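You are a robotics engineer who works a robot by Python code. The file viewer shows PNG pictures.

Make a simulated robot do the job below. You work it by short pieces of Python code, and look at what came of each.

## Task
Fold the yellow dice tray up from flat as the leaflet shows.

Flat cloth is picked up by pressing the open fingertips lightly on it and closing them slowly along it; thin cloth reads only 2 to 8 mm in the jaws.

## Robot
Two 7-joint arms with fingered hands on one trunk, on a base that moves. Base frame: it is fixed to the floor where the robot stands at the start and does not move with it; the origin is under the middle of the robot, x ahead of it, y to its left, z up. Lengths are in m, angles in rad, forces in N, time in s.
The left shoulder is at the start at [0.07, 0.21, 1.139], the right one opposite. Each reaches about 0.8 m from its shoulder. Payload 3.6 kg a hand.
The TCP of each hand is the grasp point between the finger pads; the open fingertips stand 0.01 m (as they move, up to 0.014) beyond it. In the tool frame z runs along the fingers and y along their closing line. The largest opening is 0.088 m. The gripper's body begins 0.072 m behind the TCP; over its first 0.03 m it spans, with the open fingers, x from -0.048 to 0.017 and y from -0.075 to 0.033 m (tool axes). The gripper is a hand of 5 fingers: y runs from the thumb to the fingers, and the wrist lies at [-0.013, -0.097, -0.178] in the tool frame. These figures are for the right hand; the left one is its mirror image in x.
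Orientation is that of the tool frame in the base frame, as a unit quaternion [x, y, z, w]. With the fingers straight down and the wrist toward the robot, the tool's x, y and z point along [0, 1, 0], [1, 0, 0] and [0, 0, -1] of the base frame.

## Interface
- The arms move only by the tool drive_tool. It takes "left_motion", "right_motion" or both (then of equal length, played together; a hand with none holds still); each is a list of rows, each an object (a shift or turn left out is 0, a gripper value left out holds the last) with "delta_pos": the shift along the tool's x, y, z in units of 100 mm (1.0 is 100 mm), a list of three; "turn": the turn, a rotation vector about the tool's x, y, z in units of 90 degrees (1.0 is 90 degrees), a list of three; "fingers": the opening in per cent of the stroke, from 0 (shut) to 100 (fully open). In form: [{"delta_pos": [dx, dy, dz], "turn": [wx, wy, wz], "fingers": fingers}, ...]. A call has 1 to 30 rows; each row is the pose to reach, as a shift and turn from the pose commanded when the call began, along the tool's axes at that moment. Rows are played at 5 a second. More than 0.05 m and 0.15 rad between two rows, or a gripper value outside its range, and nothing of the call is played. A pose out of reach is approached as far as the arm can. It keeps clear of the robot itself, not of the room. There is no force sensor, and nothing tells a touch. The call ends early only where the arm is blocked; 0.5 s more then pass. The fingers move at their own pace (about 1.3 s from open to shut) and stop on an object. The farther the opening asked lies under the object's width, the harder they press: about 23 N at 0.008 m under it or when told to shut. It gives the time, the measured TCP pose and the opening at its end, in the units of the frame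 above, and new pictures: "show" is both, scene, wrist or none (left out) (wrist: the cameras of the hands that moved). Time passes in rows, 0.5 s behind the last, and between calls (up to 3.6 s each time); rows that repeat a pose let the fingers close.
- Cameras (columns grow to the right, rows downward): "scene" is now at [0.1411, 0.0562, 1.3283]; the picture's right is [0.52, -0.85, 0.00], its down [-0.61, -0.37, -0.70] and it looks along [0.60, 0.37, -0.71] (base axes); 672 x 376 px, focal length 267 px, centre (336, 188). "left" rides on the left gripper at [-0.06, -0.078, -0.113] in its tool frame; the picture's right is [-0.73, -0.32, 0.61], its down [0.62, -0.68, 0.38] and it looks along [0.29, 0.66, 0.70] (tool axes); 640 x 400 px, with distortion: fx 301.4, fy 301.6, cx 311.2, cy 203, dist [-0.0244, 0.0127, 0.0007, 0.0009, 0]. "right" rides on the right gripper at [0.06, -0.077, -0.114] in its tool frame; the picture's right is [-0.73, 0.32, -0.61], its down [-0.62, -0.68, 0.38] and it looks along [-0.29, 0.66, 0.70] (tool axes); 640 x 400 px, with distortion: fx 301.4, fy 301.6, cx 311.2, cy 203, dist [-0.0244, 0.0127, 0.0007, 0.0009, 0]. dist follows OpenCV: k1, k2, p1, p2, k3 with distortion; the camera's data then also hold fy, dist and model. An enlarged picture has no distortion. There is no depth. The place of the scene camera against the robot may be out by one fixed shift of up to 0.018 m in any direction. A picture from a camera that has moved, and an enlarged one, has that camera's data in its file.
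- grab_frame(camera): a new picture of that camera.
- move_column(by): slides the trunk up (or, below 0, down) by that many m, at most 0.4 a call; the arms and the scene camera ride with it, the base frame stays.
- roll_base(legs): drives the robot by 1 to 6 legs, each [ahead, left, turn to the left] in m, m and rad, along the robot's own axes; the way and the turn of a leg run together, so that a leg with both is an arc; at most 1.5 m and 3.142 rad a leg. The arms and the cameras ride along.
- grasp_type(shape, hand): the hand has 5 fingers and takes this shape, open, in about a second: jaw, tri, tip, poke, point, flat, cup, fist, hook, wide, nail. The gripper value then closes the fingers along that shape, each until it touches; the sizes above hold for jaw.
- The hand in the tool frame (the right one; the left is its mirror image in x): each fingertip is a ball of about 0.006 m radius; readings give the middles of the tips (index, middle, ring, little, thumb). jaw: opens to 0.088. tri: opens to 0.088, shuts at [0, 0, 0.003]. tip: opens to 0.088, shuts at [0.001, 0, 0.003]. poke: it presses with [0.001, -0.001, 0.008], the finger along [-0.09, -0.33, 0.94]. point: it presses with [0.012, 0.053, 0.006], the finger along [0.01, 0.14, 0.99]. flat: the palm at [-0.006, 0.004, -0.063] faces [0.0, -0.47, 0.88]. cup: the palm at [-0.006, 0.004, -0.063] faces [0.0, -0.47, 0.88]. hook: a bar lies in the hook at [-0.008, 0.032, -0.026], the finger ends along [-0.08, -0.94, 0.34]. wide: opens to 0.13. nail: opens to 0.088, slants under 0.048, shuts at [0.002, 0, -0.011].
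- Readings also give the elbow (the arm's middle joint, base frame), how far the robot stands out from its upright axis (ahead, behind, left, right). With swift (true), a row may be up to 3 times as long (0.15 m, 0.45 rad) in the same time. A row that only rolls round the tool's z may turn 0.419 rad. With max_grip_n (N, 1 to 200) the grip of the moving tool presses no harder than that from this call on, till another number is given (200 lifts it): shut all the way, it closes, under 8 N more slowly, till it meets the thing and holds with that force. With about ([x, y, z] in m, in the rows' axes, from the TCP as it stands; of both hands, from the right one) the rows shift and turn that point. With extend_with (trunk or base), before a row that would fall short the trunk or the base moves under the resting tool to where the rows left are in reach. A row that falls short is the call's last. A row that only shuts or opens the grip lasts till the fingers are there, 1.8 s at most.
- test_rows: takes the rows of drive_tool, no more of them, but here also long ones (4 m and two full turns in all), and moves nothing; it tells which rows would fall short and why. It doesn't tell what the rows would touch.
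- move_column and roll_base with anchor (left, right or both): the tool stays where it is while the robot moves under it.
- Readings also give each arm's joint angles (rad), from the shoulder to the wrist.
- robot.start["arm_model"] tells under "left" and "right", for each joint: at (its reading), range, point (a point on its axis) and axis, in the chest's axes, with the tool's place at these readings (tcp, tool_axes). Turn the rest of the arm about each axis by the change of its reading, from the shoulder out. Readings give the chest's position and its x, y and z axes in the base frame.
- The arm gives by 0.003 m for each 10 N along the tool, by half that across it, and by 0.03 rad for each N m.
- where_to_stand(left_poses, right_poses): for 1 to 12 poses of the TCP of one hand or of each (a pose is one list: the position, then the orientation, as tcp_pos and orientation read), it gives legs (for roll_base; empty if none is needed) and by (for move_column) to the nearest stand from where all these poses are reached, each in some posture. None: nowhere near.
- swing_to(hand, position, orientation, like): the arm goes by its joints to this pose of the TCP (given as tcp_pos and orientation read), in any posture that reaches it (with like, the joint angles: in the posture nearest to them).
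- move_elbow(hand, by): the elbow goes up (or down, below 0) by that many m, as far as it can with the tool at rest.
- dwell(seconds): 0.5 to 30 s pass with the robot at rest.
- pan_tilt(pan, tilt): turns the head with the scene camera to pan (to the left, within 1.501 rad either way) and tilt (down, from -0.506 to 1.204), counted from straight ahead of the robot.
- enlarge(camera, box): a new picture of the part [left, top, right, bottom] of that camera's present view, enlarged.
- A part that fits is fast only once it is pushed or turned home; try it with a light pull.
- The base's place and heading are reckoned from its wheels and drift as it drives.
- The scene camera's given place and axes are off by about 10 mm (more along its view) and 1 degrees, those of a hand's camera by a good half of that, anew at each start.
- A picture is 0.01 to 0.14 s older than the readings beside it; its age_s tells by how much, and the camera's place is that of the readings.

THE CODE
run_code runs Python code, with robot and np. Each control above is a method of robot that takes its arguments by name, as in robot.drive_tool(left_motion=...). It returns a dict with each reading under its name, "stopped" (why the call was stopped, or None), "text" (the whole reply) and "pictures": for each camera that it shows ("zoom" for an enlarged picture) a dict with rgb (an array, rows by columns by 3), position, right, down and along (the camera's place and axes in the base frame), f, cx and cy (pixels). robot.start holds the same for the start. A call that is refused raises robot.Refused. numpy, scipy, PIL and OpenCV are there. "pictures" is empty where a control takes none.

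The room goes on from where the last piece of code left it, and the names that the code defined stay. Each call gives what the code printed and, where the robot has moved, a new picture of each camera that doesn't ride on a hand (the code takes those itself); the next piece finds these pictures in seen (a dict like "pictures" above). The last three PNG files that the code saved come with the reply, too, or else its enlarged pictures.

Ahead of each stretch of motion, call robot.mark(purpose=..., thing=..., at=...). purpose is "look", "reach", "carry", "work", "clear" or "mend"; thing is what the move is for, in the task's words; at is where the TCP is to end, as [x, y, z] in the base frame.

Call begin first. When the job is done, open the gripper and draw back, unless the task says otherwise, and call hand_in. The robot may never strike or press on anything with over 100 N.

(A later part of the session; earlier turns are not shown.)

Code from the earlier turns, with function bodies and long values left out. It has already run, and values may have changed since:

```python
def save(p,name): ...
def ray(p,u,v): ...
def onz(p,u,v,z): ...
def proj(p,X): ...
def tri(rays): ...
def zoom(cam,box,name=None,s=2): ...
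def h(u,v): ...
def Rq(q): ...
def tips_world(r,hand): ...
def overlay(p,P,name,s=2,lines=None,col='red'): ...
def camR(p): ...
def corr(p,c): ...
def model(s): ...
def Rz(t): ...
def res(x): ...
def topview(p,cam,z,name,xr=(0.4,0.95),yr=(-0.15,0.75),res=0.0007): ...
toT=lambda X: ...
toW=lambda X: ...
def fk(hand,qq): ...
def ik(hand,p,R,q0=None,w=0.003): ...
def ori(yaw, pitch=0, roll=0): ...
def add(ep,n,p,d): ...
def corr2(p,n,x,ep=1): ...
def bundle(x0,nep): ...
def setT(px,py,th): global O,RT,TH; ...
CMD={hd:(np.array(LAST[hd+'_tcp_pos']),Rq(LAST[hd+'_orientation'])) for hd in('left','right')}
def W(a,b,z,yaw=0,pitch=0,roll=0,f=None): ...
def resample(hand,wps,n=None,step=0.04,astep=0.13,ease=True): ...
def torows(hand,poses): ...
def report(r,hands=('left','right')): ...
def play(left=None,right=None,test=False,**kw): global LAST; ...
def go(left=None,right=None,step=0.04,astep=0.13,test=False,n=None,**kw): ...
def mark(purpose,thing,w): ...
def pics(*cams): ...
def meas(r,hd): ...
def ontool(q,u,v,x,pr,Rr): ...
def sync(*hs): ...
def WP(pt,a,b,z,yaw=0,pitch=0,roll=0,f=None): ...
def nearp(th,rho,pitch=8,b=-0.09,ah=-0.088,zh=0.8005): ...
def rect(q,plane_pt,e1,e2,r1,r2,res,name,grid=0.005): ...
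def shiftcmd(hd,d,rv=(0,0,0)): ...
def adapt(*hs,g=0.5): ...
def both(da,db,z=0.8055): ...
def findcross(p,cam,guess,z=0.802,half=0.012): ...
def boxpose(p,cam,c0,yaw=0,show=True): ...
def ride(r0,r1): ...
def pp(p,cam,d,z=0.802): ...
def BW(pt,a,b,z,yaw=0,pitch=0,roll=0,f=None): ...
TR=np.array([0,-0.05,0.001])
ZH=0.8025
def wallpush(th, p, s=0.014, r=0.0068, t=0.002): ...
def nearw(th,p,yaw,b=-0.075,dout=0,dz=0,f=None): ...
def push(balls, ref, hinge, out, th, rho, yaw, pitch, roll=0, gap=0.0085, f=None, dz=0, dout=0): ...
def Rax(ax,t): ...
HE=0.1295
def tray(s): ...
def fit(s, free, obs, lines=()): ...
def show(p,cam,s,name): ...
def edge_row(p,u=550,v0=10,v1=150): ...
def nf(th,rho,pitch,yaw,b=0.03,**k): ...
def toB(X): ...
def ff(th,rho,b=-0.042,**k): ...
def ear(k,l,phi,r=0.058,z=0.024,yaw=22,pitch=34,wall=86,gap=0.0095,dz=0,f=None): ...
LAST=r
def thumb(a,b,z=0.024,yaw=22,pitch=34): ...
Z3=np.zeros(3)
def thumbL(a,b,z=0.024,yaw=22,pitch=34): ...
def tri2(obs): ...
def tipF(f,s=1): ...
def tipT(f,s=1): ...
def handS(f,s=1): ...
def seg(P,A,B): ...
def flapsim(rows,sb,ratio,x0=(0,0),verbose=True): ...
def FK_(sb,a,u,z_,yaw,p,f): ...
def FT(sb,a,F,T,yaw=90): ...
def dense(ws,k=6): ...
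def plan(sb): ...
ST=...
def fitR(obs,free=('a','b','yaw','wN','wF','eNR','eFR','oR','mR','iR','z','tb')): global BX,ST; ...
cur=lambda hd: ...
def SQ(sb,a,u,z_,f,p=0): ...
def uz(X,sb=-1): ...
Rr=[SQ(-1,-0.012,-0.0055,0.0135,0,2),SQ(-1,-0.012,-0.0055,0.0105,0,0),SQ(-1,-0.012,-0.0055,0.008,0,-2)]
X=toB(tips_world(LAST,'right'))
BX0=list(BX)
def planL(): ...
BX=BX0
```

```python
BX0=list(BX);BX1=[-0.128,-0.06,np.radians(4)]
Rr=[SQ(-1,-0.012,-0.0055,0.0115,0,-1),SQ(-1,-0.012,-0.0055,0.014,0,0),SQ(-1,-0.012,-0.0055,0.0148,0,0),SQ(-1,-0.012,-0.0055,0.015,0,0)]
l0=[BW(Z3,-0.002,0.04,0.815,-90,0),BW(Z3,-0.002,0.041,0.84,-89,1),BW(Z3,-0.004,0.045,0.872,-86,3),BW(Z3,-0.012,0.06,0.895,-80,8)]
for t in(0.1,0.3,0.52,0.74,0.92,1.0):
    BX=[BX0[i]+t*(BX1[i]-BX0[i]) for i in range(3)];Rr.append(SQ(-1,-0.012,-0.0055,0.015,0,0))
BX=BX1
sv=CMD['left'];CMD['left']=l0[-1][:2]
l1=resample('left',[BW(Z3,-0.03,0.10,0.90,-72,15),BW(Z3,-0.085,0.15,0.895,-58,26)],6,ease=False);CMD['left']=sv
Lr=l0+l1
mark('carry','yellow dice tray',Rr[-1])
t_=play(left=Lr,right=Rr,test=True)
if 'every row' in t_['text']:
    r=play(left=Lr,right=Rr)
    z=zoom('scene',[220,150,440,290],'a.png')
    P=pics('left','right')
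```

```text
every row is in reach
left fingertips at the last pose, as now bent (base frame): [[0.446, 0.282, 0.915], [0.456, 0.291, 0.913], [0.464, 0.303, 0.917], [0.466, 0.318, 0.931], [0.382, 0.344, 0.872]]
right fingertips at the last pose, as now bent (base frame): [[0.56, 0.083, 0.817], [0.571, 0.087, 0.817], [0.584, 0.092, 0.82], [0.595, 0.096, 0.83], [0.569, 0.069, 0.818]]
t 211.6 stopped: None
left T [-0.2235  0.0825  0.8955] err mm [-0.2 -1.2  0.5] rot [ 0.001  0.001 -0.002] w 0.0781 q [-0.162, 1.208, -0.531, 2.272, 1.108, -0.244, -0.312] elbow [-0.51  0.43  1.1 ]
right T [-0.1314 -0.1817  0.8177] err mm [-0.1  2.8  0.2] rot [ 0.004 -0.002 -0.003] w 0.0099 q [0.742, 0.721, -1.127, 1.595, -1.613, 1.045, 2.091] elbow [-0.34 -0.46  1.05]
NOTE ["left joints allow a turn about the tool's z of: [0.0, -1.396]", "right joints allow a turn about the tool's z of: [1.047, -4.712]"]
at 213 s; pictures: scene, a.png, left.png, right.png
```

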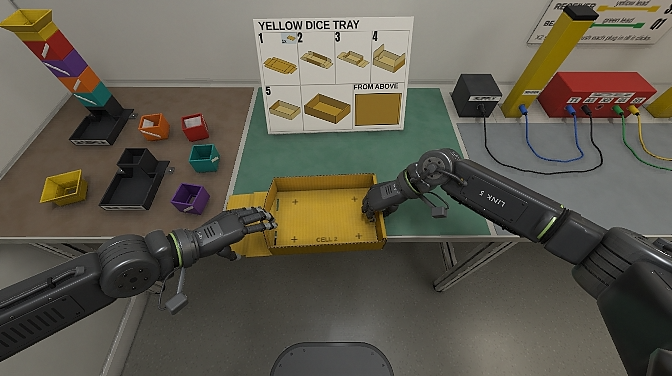

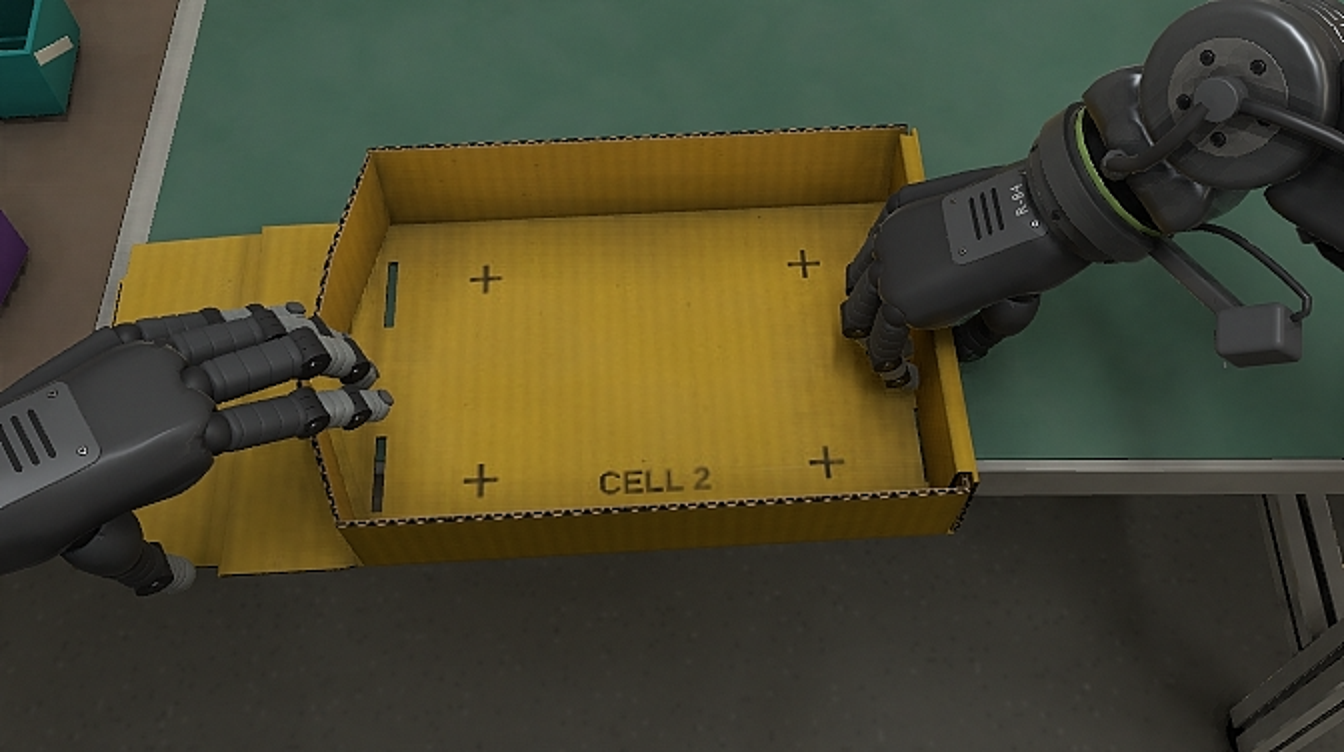

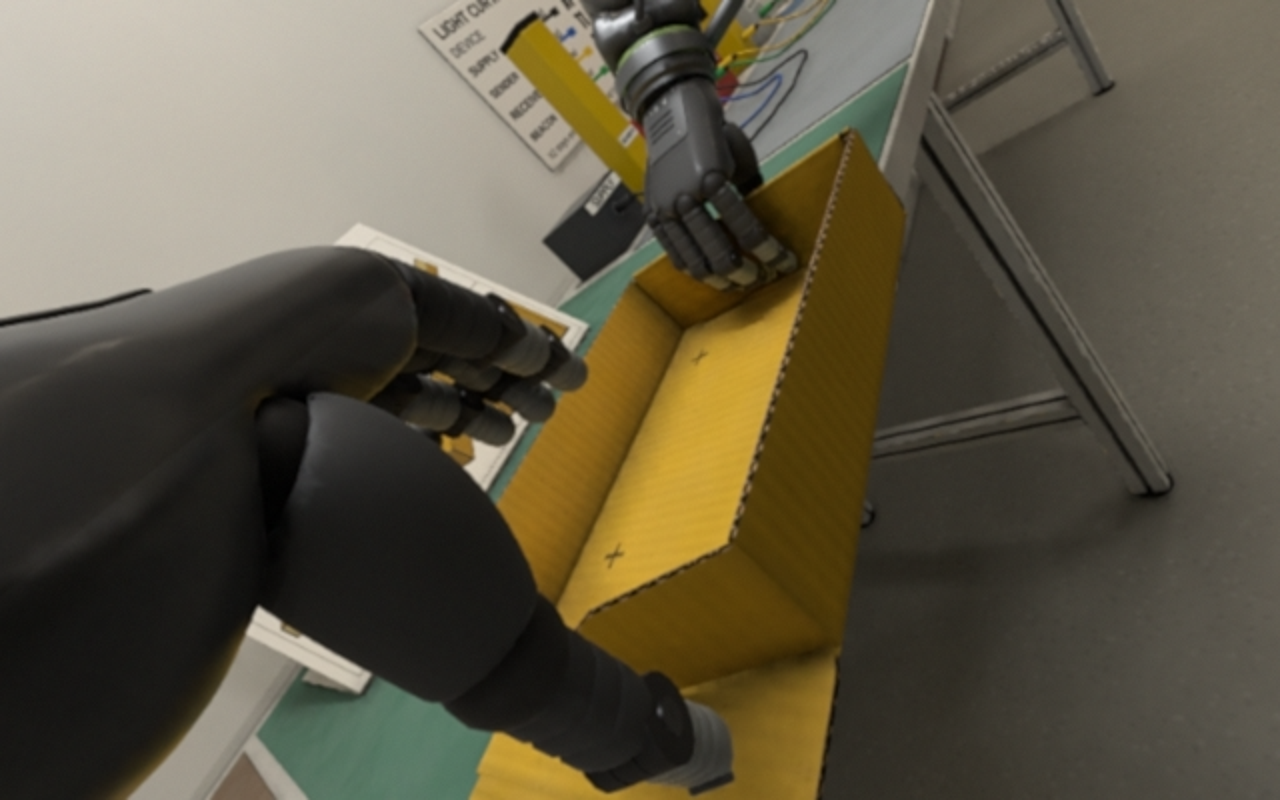

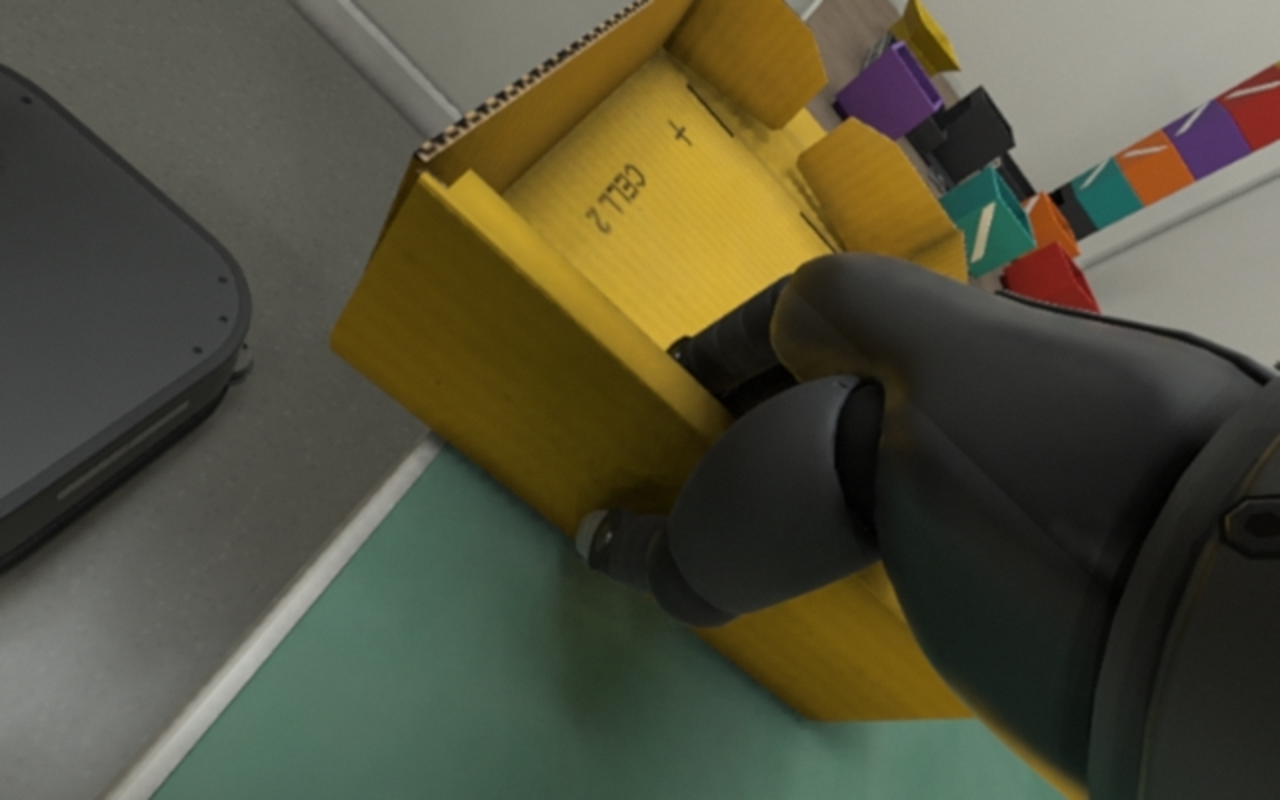

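```python
ST.update(a=-0.128,b=-0.058,yaw=4,wN=87,wF=87,oR=90,mR=82,iR=98,eNR=90,eFR=90,tb=0)
fitR([(z,'scene',{'cNL':(480,481),'cNR':(826,462),'cFR':(803,263),'cFL':(485,279),'wNR':(968,490),'wNL':(340,524),'wFL':(369,151),'wFR':(906,128),'oNL':(220,574),'eFL':(134,245),'oFL':(263,227)}),(P['right'],'right',{'cNL':(680,133),'bNR':(332,343),'tFL':(853,117),'tNL':(827,82)}),(P['left'],'left',{'cFL':(614,555),'cFR':(699,357),'wNL':(735,541),'wNR':(849,130),'tNL':(582,622)})],free=('a','b','yaw','wN','wF','eNL','eFL','z'))
print(uz(meas(LAST,'right')[0]),uz(CMD['right'][0]))
```

```text
{'a': -0.1256, 'b': -0.0556, 'yaw': 3.4, 'wN': 85.9, 'wF': 87.7, 'eNL': 79.9, 'eFL': 71.8, 'z': 0.8011} rms mm 1.22 max 4.5
[-0.0134 -0.0039  0.0152] [-0.0135 -0.0011  0.015 ]
at 213 s; pictures: none, as the robot has not moved
```

```python
Rr=[SQ(-1,-0.0135,-0.002,0.015,14),SQ(-1,-0.0135,-0.003,0.019,29),SQ(-1,-0.013,-0.003,0.035,44),SQ(-1,-0.012,0.001,0.056,59),SQ(-1,-0.01,0.010,0.075,74),SQ(-1,-0.008,0.027,0.083,89),SQ(-1,-0.007,0.040,0.081,100),SQ(-1,-0.007,0.0435,0.075,100)]
mark('reach','top of the right end wall of the yellow dice tray',Rr[-1])
r=play(right=Rr)
z=zoom('scene',[345,170,410,255],'a.png')
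z2=zoom('left',[300,50,460,190],'b.png')
P=pics('right')
X=toB(tips_world(LAST,'right'));print(np.c_[X[:,0],-X[:,1]-HE,X[:,2]-ZH].round(4))
```

```text
t 215.4 stopped: None
left T [-0.2237  0.0825  0.8953] err mm [-0.4 -1.2  0.3] rot [ 0.003  0.001 -0.002] w 0.0781 q [-0.162, 1.208, -0.531, 2.274, 1.108, -0.244, -0.312] elbow [-0.51  0.42  1.1 ]
right T [-0.1231 -0.2278  0.8794] err mm [-0.9  0.9  1.9] rot [ 0.004 -0.    -0.004] w 0.083 q [0.803, 0.855, -1.052, 1.688, -1.503, 1.154, 2.093] elbow [-0.34 -0.49  1.08]
NOTE ["right joints allow a turn about the tool's z of: [0.698, -5.411]"]
[[-0.0135 -0.0069  0.0755]
 [ 0.0013 -0.0073  0.074 ]
 [ 0.0155 -0.0087  0.0772]
 [ 0.0287 -0.0049  0.0932]
 [-0.0077  0.0928  0.0755]]
at 216 s; pictures: scene, a.png, b.png, right.png
```

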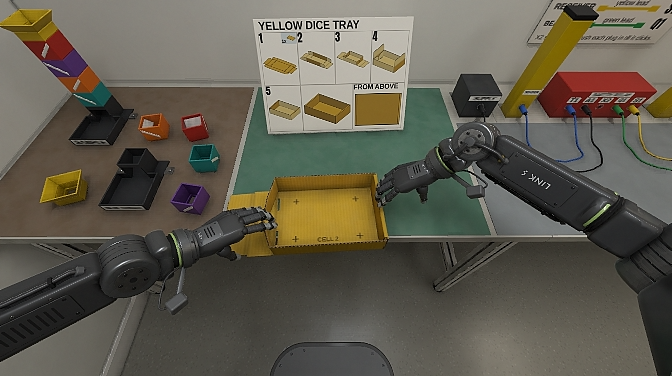

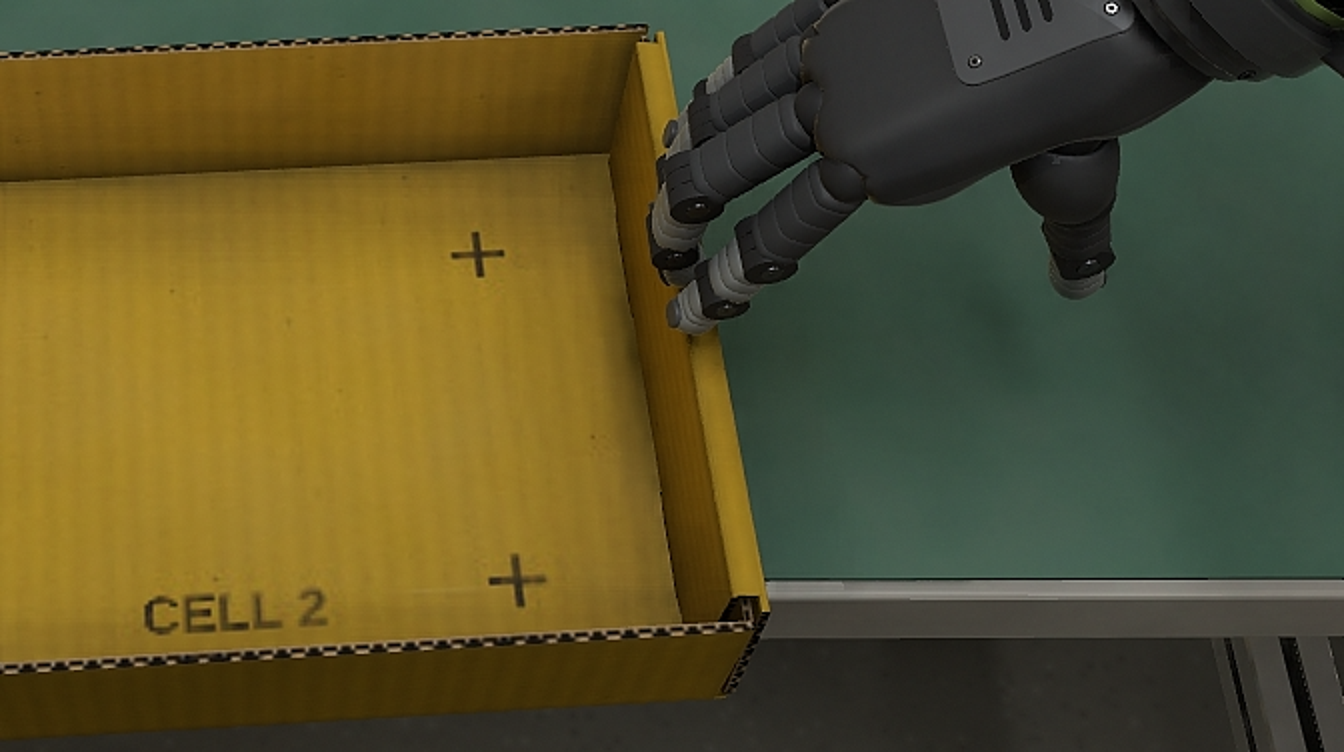

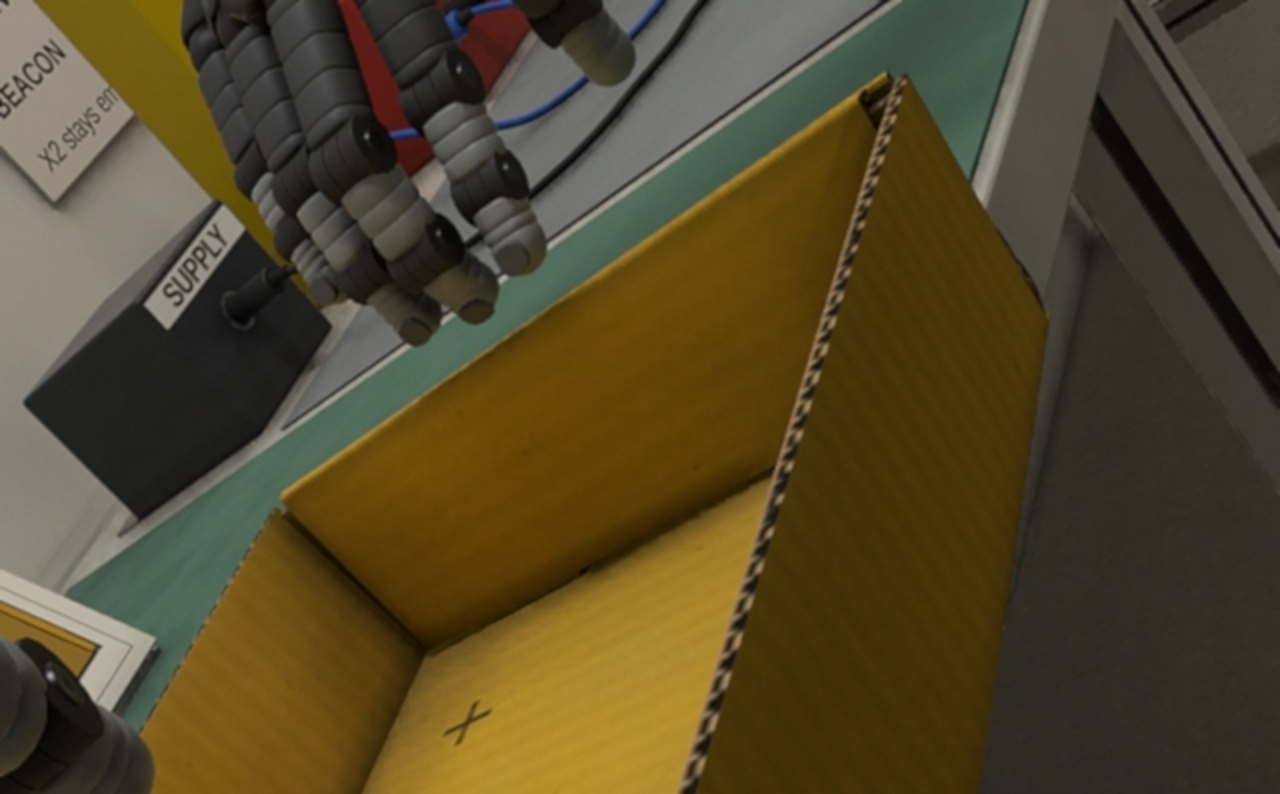

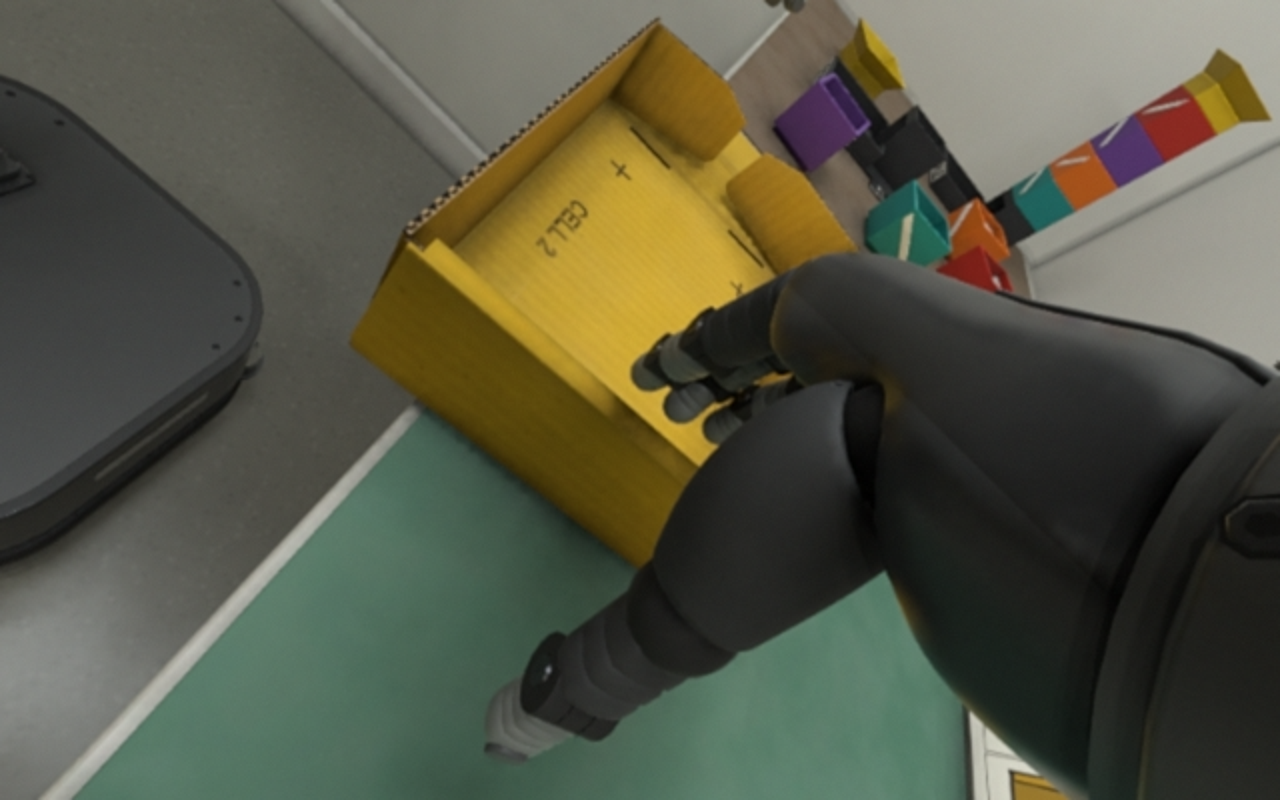

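```python
X1,e=tri2([(z,'scene',(731,598)),(P['right'],'right',(438,240))]);print(uz(X1),e)
X2,e=tri2([(z,'scene',(768,611)),(P['right'],'right',(407,244))]);print(uz(X2),e)
X3,e=tri2([(z,'scene',(637,43)),(z2,'left',(282,497))]);print(uz(X3),e)
X4,e=tri2([(z,'scene',(676,314)),(z2,'left',(517,256))]);print('idx nail',uz(X4),e)
X4,e=tri2([(z,'scene',(692,316)),(P['right'],'right',(650,372))]);print('idx tip',uz(X4),e)
z7=zoom('left',[330,120,400,185],'b.png')
```

```text
[-0.0838 -0.0065  0.0571] [np.float64(0.2), np.float64(0.2)]
[-0.0881  0.0021  0.057 ] [np.float64(0.3), np.float64(0.3)]
[ 0.0835 -0.0051  0.0575] [np.float64(0.2), np.float64(0.2)]
idx nail [-0.0135 -0.0113  0.0733] [np.float64(0.2), np.float64(0.2)]
idx tip [-0.0139 -0.0073  0.0732] [np.float64(0.0), np.float64(0.0)]
at 218 s; pictures: b.png
```

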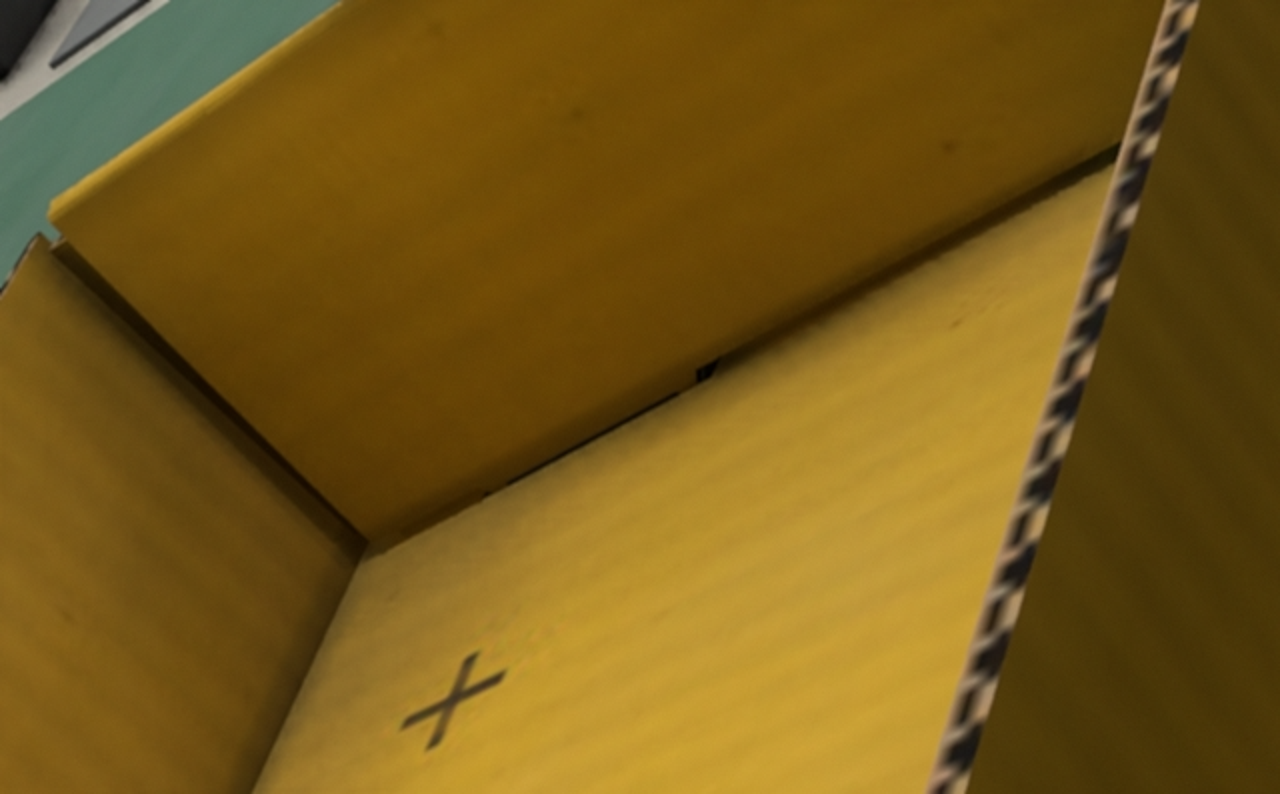

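```python
Rr=[SQ(-1,-0.006,0.0468,0.0715,100),SQ(-1,-0.006,0.047,0.0675,100),SQ(-1,-0.006,0.047,0.0635,100),SQ(-1,-0.006,0.047,0.060,100)]
mark('work','top of the right end wall of the yellow dice tray',Rr[-1])
r=play(right=Rr)
z=zoom('scene',[345,170,410,255],'a.png')
z7=zoom('left',[330,120,400,185],'b.png')
z4=zoom('right',[160,60,360,220],'c.png')
X=toB(tips_world(LAST,'right'));print(np.c_[X[:,0],-X[:,1]-HE,X[:,2]-ZH].round(4))
```

```text
t 219.5 stopped: None
left T [-0.2228  0.0829  0.8956] err mm [ 0.4 -0.9  0.6] rot [ 0.004 -0.001 -0.001] w 0.0781 q [-0.161, 1.208, -0.532, 2.271, 1.11, -0.244, -0.316] elbow [-0.51  0.42  1.1 ]
right T [-0.1212 -0.2316  0.8692] err mm [-0.3  0.5  6.7] rot [ 0.02  -0.002 -0.002] w 0.0821 q [0.784, 0.848, -1.049, 1.651, -1.491, 1.136, 2.046] elbow [-0.34 -0.49  1.08]
NOTE ["right joints allow a turn about the tool's z of: [0.698, -5.411]"]
[[-0.0119 -0.0029  0.0661]
 [ 0.0029 -0.0034  0.0646]
 [ 0.0171 -0.0048  0.0679]
 [ 0.0302 -0.0008  0.0838]
 [-0.0059  0.0967  0.0645]]
at 220 s; pictures: scene, a.png, b.png, c.png
```

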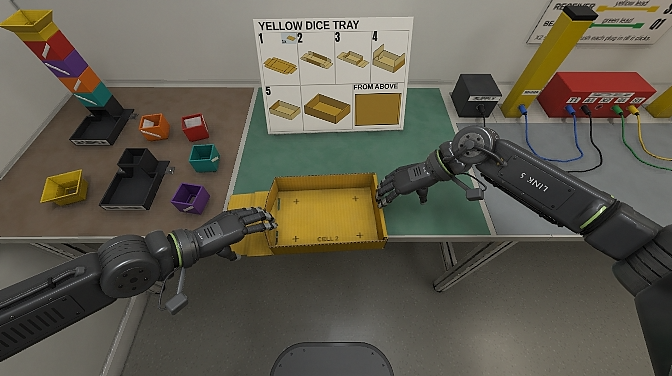

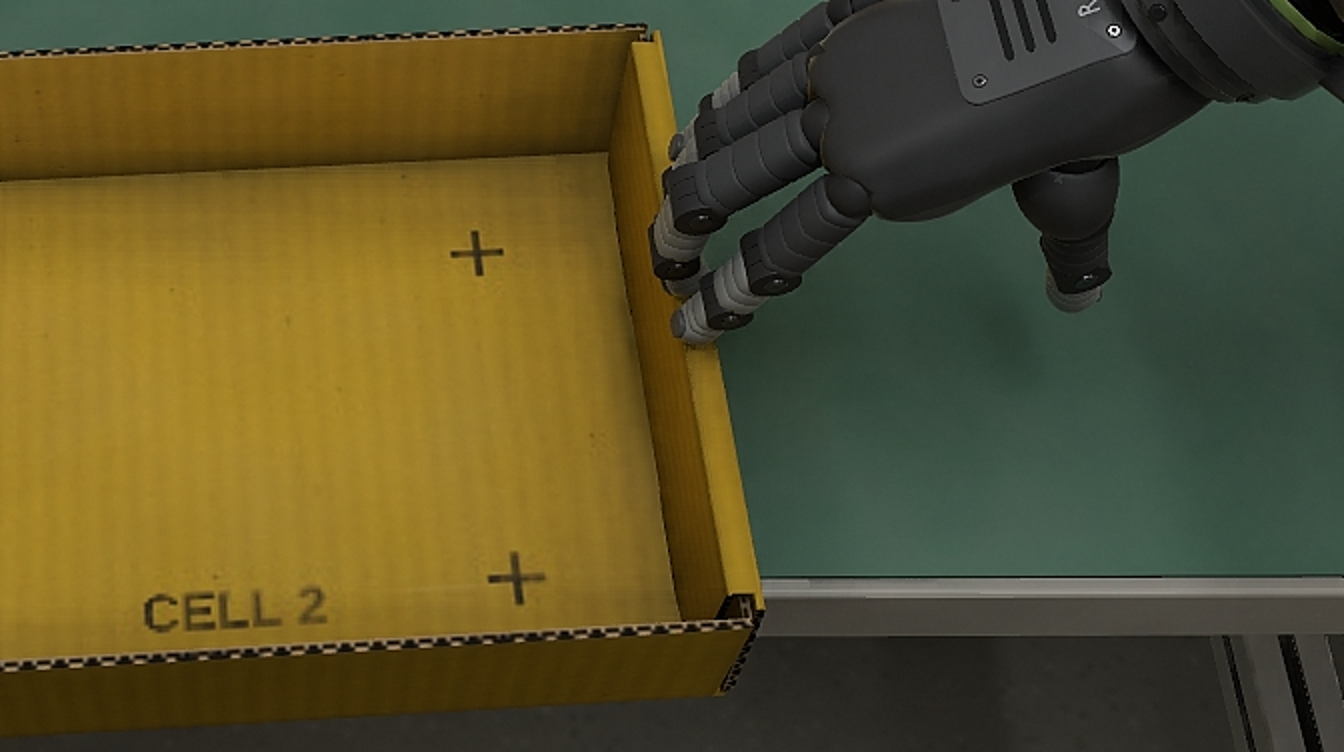

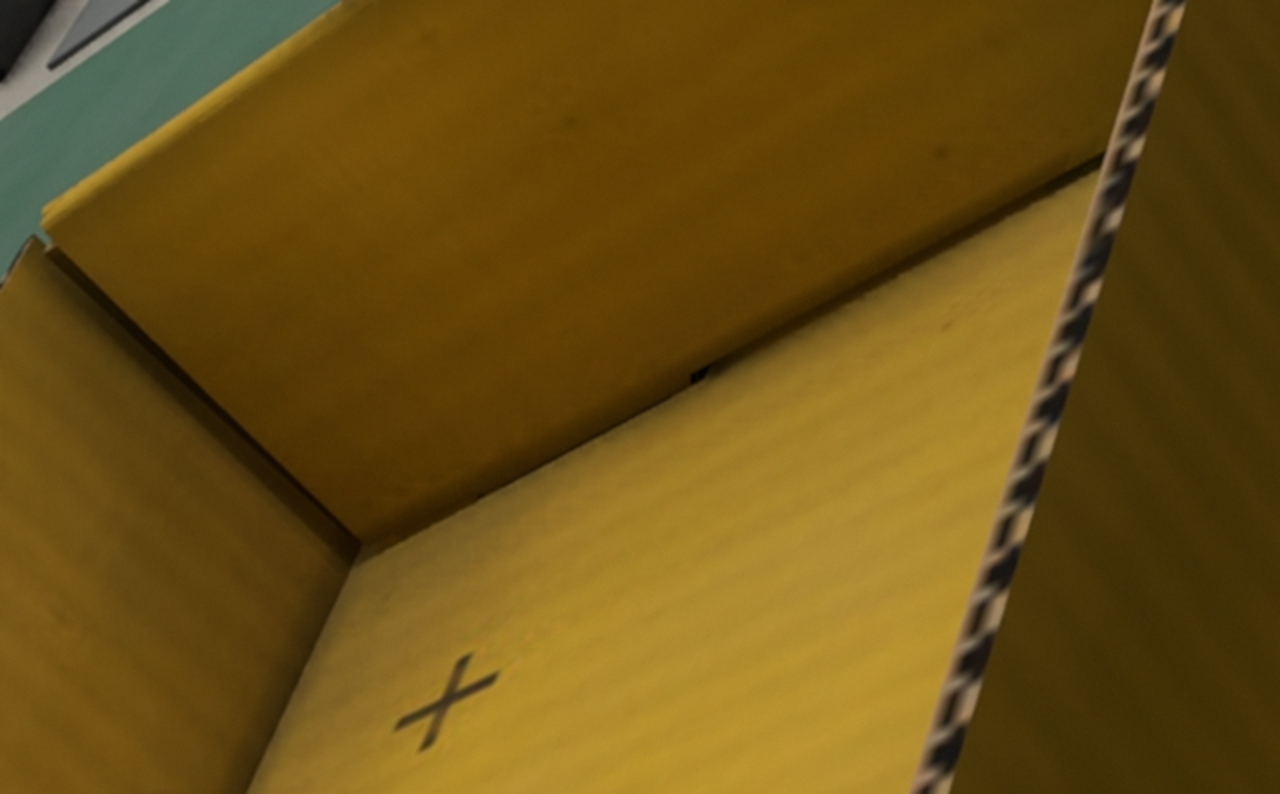

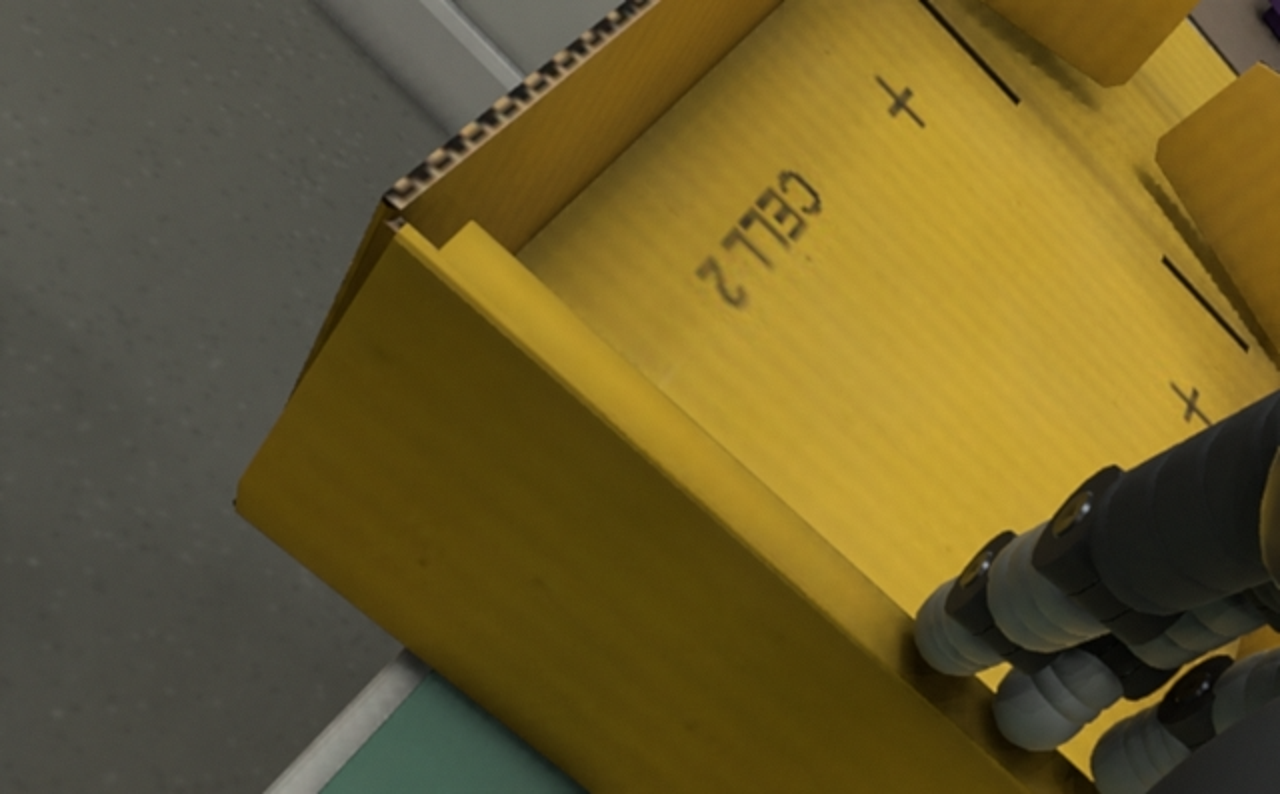

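```python
BX=[ST['a'],ST['b']-0.002,np.radians(ST['yaw'])]
rw=[SQ(-1,-0.006,0.045,0.08,100),BW(Z3,-0.004,-0.12,0.893,90,0),BW(Z3,-0.003,-0.06,0.888,90,0),BW(Z3,-0.002,-0.042,0.86,90,0),BW(Z3,-0.002,-0.04,0.826,90,0)]
lw=[FK_(1,-0.115,0.074,0.05,42,42,100),FK_(1,-0.114,0.074,-0.01,35,50,100),FK_(1,-0.10,0.074,-0.04,35,52,100),FK_(1,-0.07,0.074,-0.037,35,52,100)]
n=12
Rr=resample('right',rw,n-3)+[BW(Z3,-0.002,-0.04,zz_,90,0) for zz_ in(0.816,0.810,0.806)]
Lr=resample('left',lw,n)
print([(o_[2],o_[4]) for o_ in flapsim([(p[0],p[1],100) for p in Lr],1,1)])
print([toB(p[0]+p[1]@TR).round(3)[1:] for p in Rr])
t_=play(left=Lr,right=Rr,test=True)
```

```text
[(np.float64(61.9), 97), (np.float64(57.6), 96), (np.float64(61.6), 88), (np.float64(64.4), 83), (np.float64(55.0), 81), (np.float64(47.6), 80), (np.float64(30.6), 70), (np.float64(19.9), 65), (np.float64(20.7), 61), (np.float64(24.7), 52), (np.float64(16.5), 32), (np.float64(7.9), 20)]
[array([-0.225,  0.874]), array([-0.207,  0.885]), array([-0.182,  0.89 ]), array([-0.157,  0.891]), array([-0.131,  0.889]), array([-0.108,  0.884]), array([-0.094,  0.862]), array([-0.091,  0.838]), array([-0.09 ,  0.825]), array([-0.09 ,  0.815]), array([-0.09 ,  0.809]), array([-0.09 ,  0.805])]
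every row is in reach
left fingertips at the last pose, as now bent (base frame): [[0.412, 0.362, 0.765], [0.418, 0.375, 0.765], [0.42, 0.389, 0.768], [0.411, 0.406, 0.776], [0.355, 0.387, 0.688]]
right fingertips at the last pose, as now bent (base frame): [[0.531, 0.207, 0.805], [0.546, 0.211, 0.804], [0.559, 0.216, 0.807], [0.572, 0.217, 0.823], [0.565, 0.113, 0.806]]
at 222 s; pictures: scene
```

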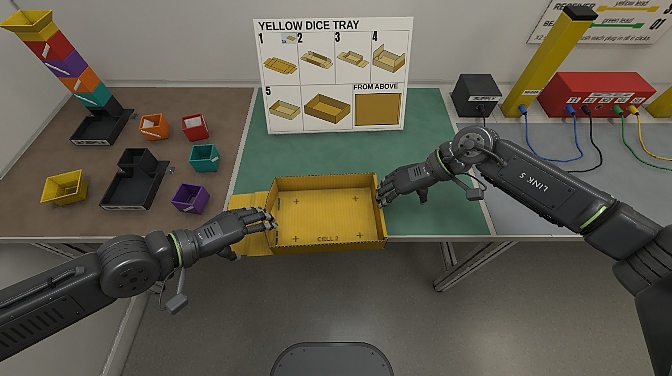

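```python
mark('reach','left end wall of the yellow dice tray',Lr[-1])
r=play(left=Lr,right=Rr)
z=zoom('scene',[200,150,420,290],'a.png')
P=pics('left','right')
print(toB(tips_world(r,'left')).round(4));print(toB(tips_world(r,'right')).round(4))
```

```text
t 225.4 stopped: None
left T [-0.2402  0.1522  0.7269] err mm [ 0.6  1.1 -0.8] rot [ 0.004 -0.     0.   ] w 0.0781 q [-0.241, 0.82, -0.812, 1.403, 0.627, 0.88, -0.065] elbow [-0.55  0.35  1.  ]
right T [-0.1249 -0.0965  0.8109] err mm [0.3 1.1 4.9] rot [ 0.018 -0.002 -0.002] w 0.0821 q [0.777, 0.506, -1.183, 1.503, -1.737, 1.009, 2.234] elbow [-0.31 -0.41  1.03]
NOTE ["left joints allow a turn about the tool's z of: [2.269, -2.269]", "right joints allow a turn about the tool's z of: [0.524, -1.571]"]
[[-0.0776  0.1942  0.7643]
 [-0.0687  0.2038  0.7631]
 [-0.0633  0.2171  0.7661]
 [-0.0677  0.2353  0.7752]
 [-0.1264  0.2337  0.6867]]
[[-0.0065  0.0114  0.8095]
 [ 0.0074  0.0111  0.8087]
 [ 0.0216  0.0124  0.812 ]
 [ 0.0348  0.0085  0.8279]
 [-0.0013 -0.089   0.8088]]
at 226 s; pictures: scene, a.png, left.png, right.png
```

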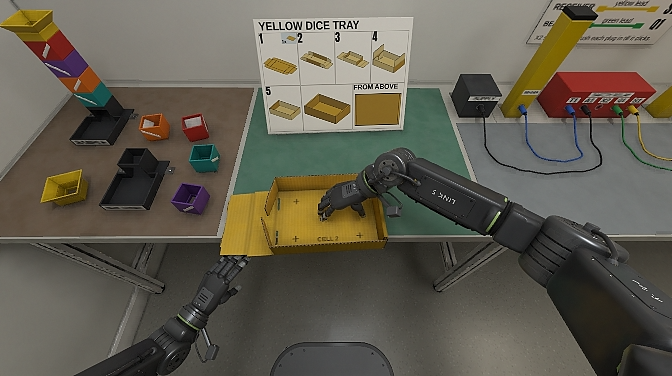

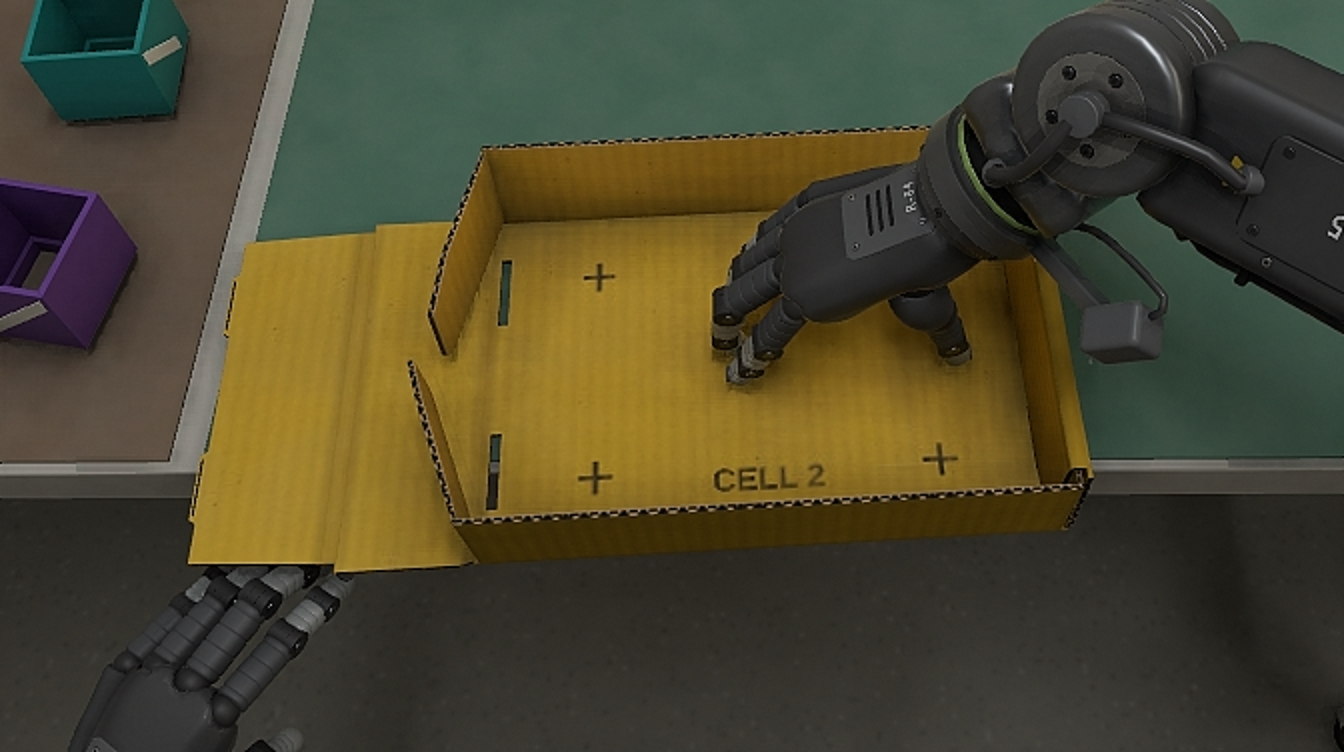

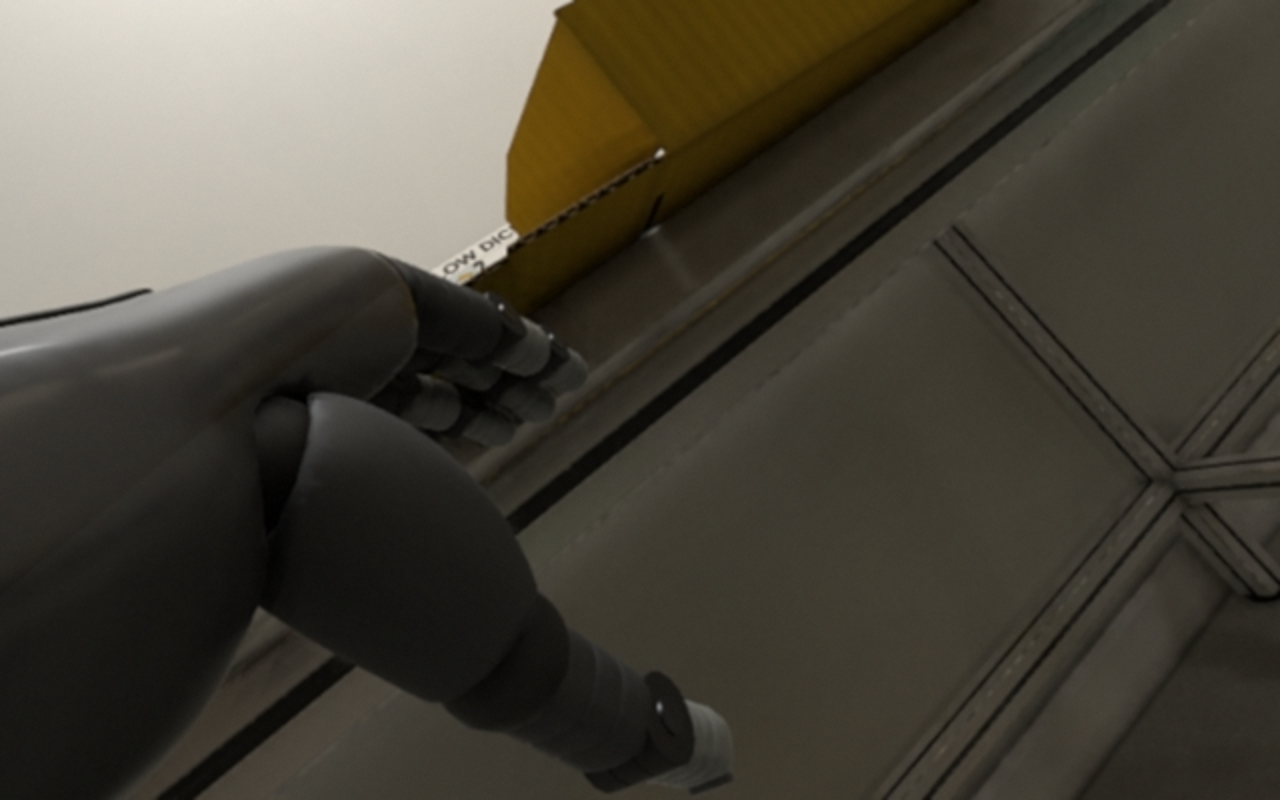

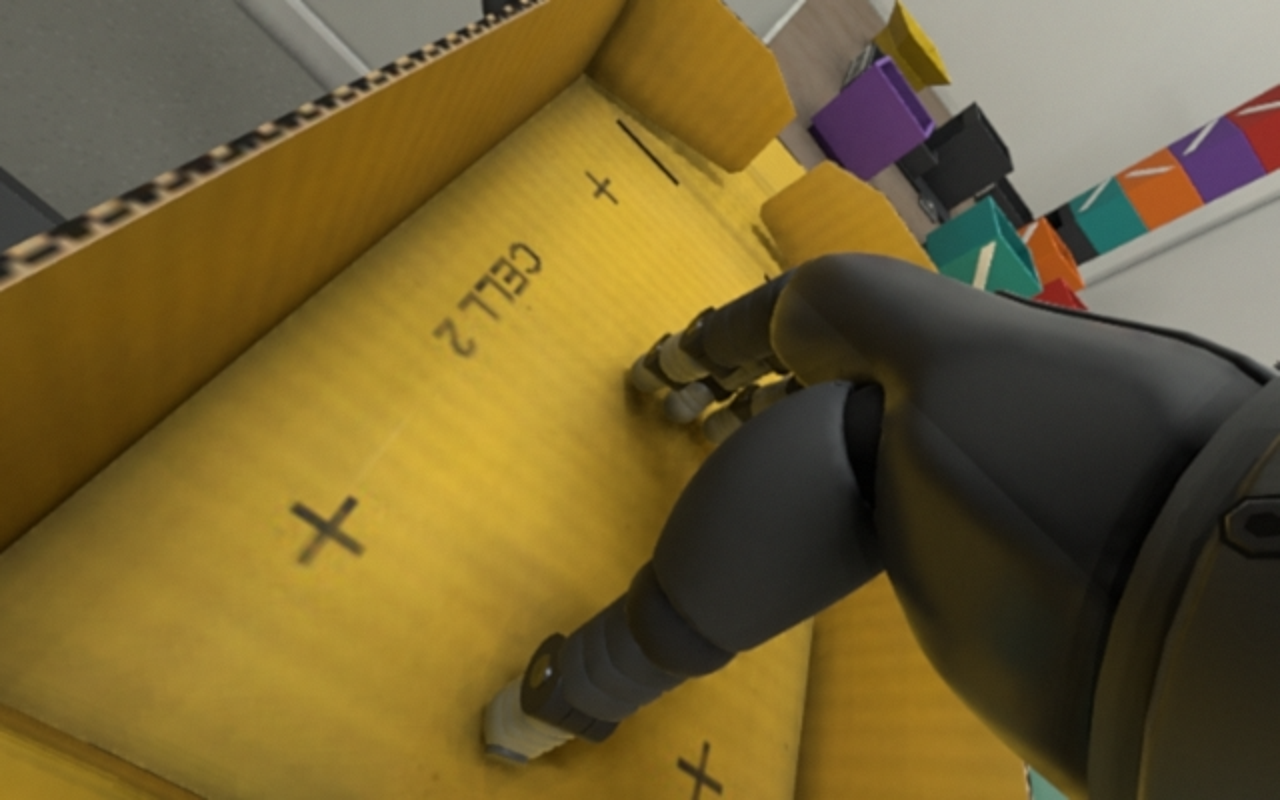

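```python
fitR([(z,'scene',{'cNL':(595,477),'cNR':(940,459),'cFL':(599,277),'wNR':(1084,487),'wNL':(455,522),'wFL':(483,149),'oNL':(335,572),'eFL':(248,244),'eNL':(188,563),'oFL':(377,226),'tFL':(430,315),'vFL':(444,352),'tNL':(411,362)}),(P['right'],'right',{'cNL':(602,187),'cNR':(327,530),'cFR':(700,772),'tFL':(828,160),'vFL':(761,208),'tNL':(795,115),'vNL':(741,170)}),(P['left'],'left',{'wNL':(556,13),'bNL':(662,153),'uNL':(507,158),'tNL':(506,215)})],free=('a','b','yaw','wN','wF','eNL','eFL','z','ta'))
show(z,'scene',ST,'a.png');show(P['right'],'right',ST,'b.png')
zq=zoom('scene',[220,150,440,290])
S0=dict(ST);S0.update(a=-0.1311,b=-0.0467,yaw=-5.6,wN=74,wF=80,eFL=140,eNR=145,z=0.8012,ta=0,tb=0)
fit(S0,['eFL','wF'],[(zq,'scene',{'tFL':(512,238),'vFL':(517,281)})])
fit(S0,['eNR','wN'],[(zq,'scene',{'tNR':(746,455),'vNR':(742,472)})]);
```

```text
{'a': -0.1257, 'b': -0.0582, 'yaw': 3.1, 'wN': 86.3, 'wF': 86.8, 'eNL': 71.6, 'eFL': 76.1, 'z': 0.8018, 'ta': -0.1} rms mm 1.0 max 3.6
{'eFL': 145.7, 'wF': 86.4} rms mm 0.34 max 0.5
{'eNR': 150.0, 'wN': 79.8} rms mm 0.69 max 1.1
at 228 s; pictures: a.png, b.png
```

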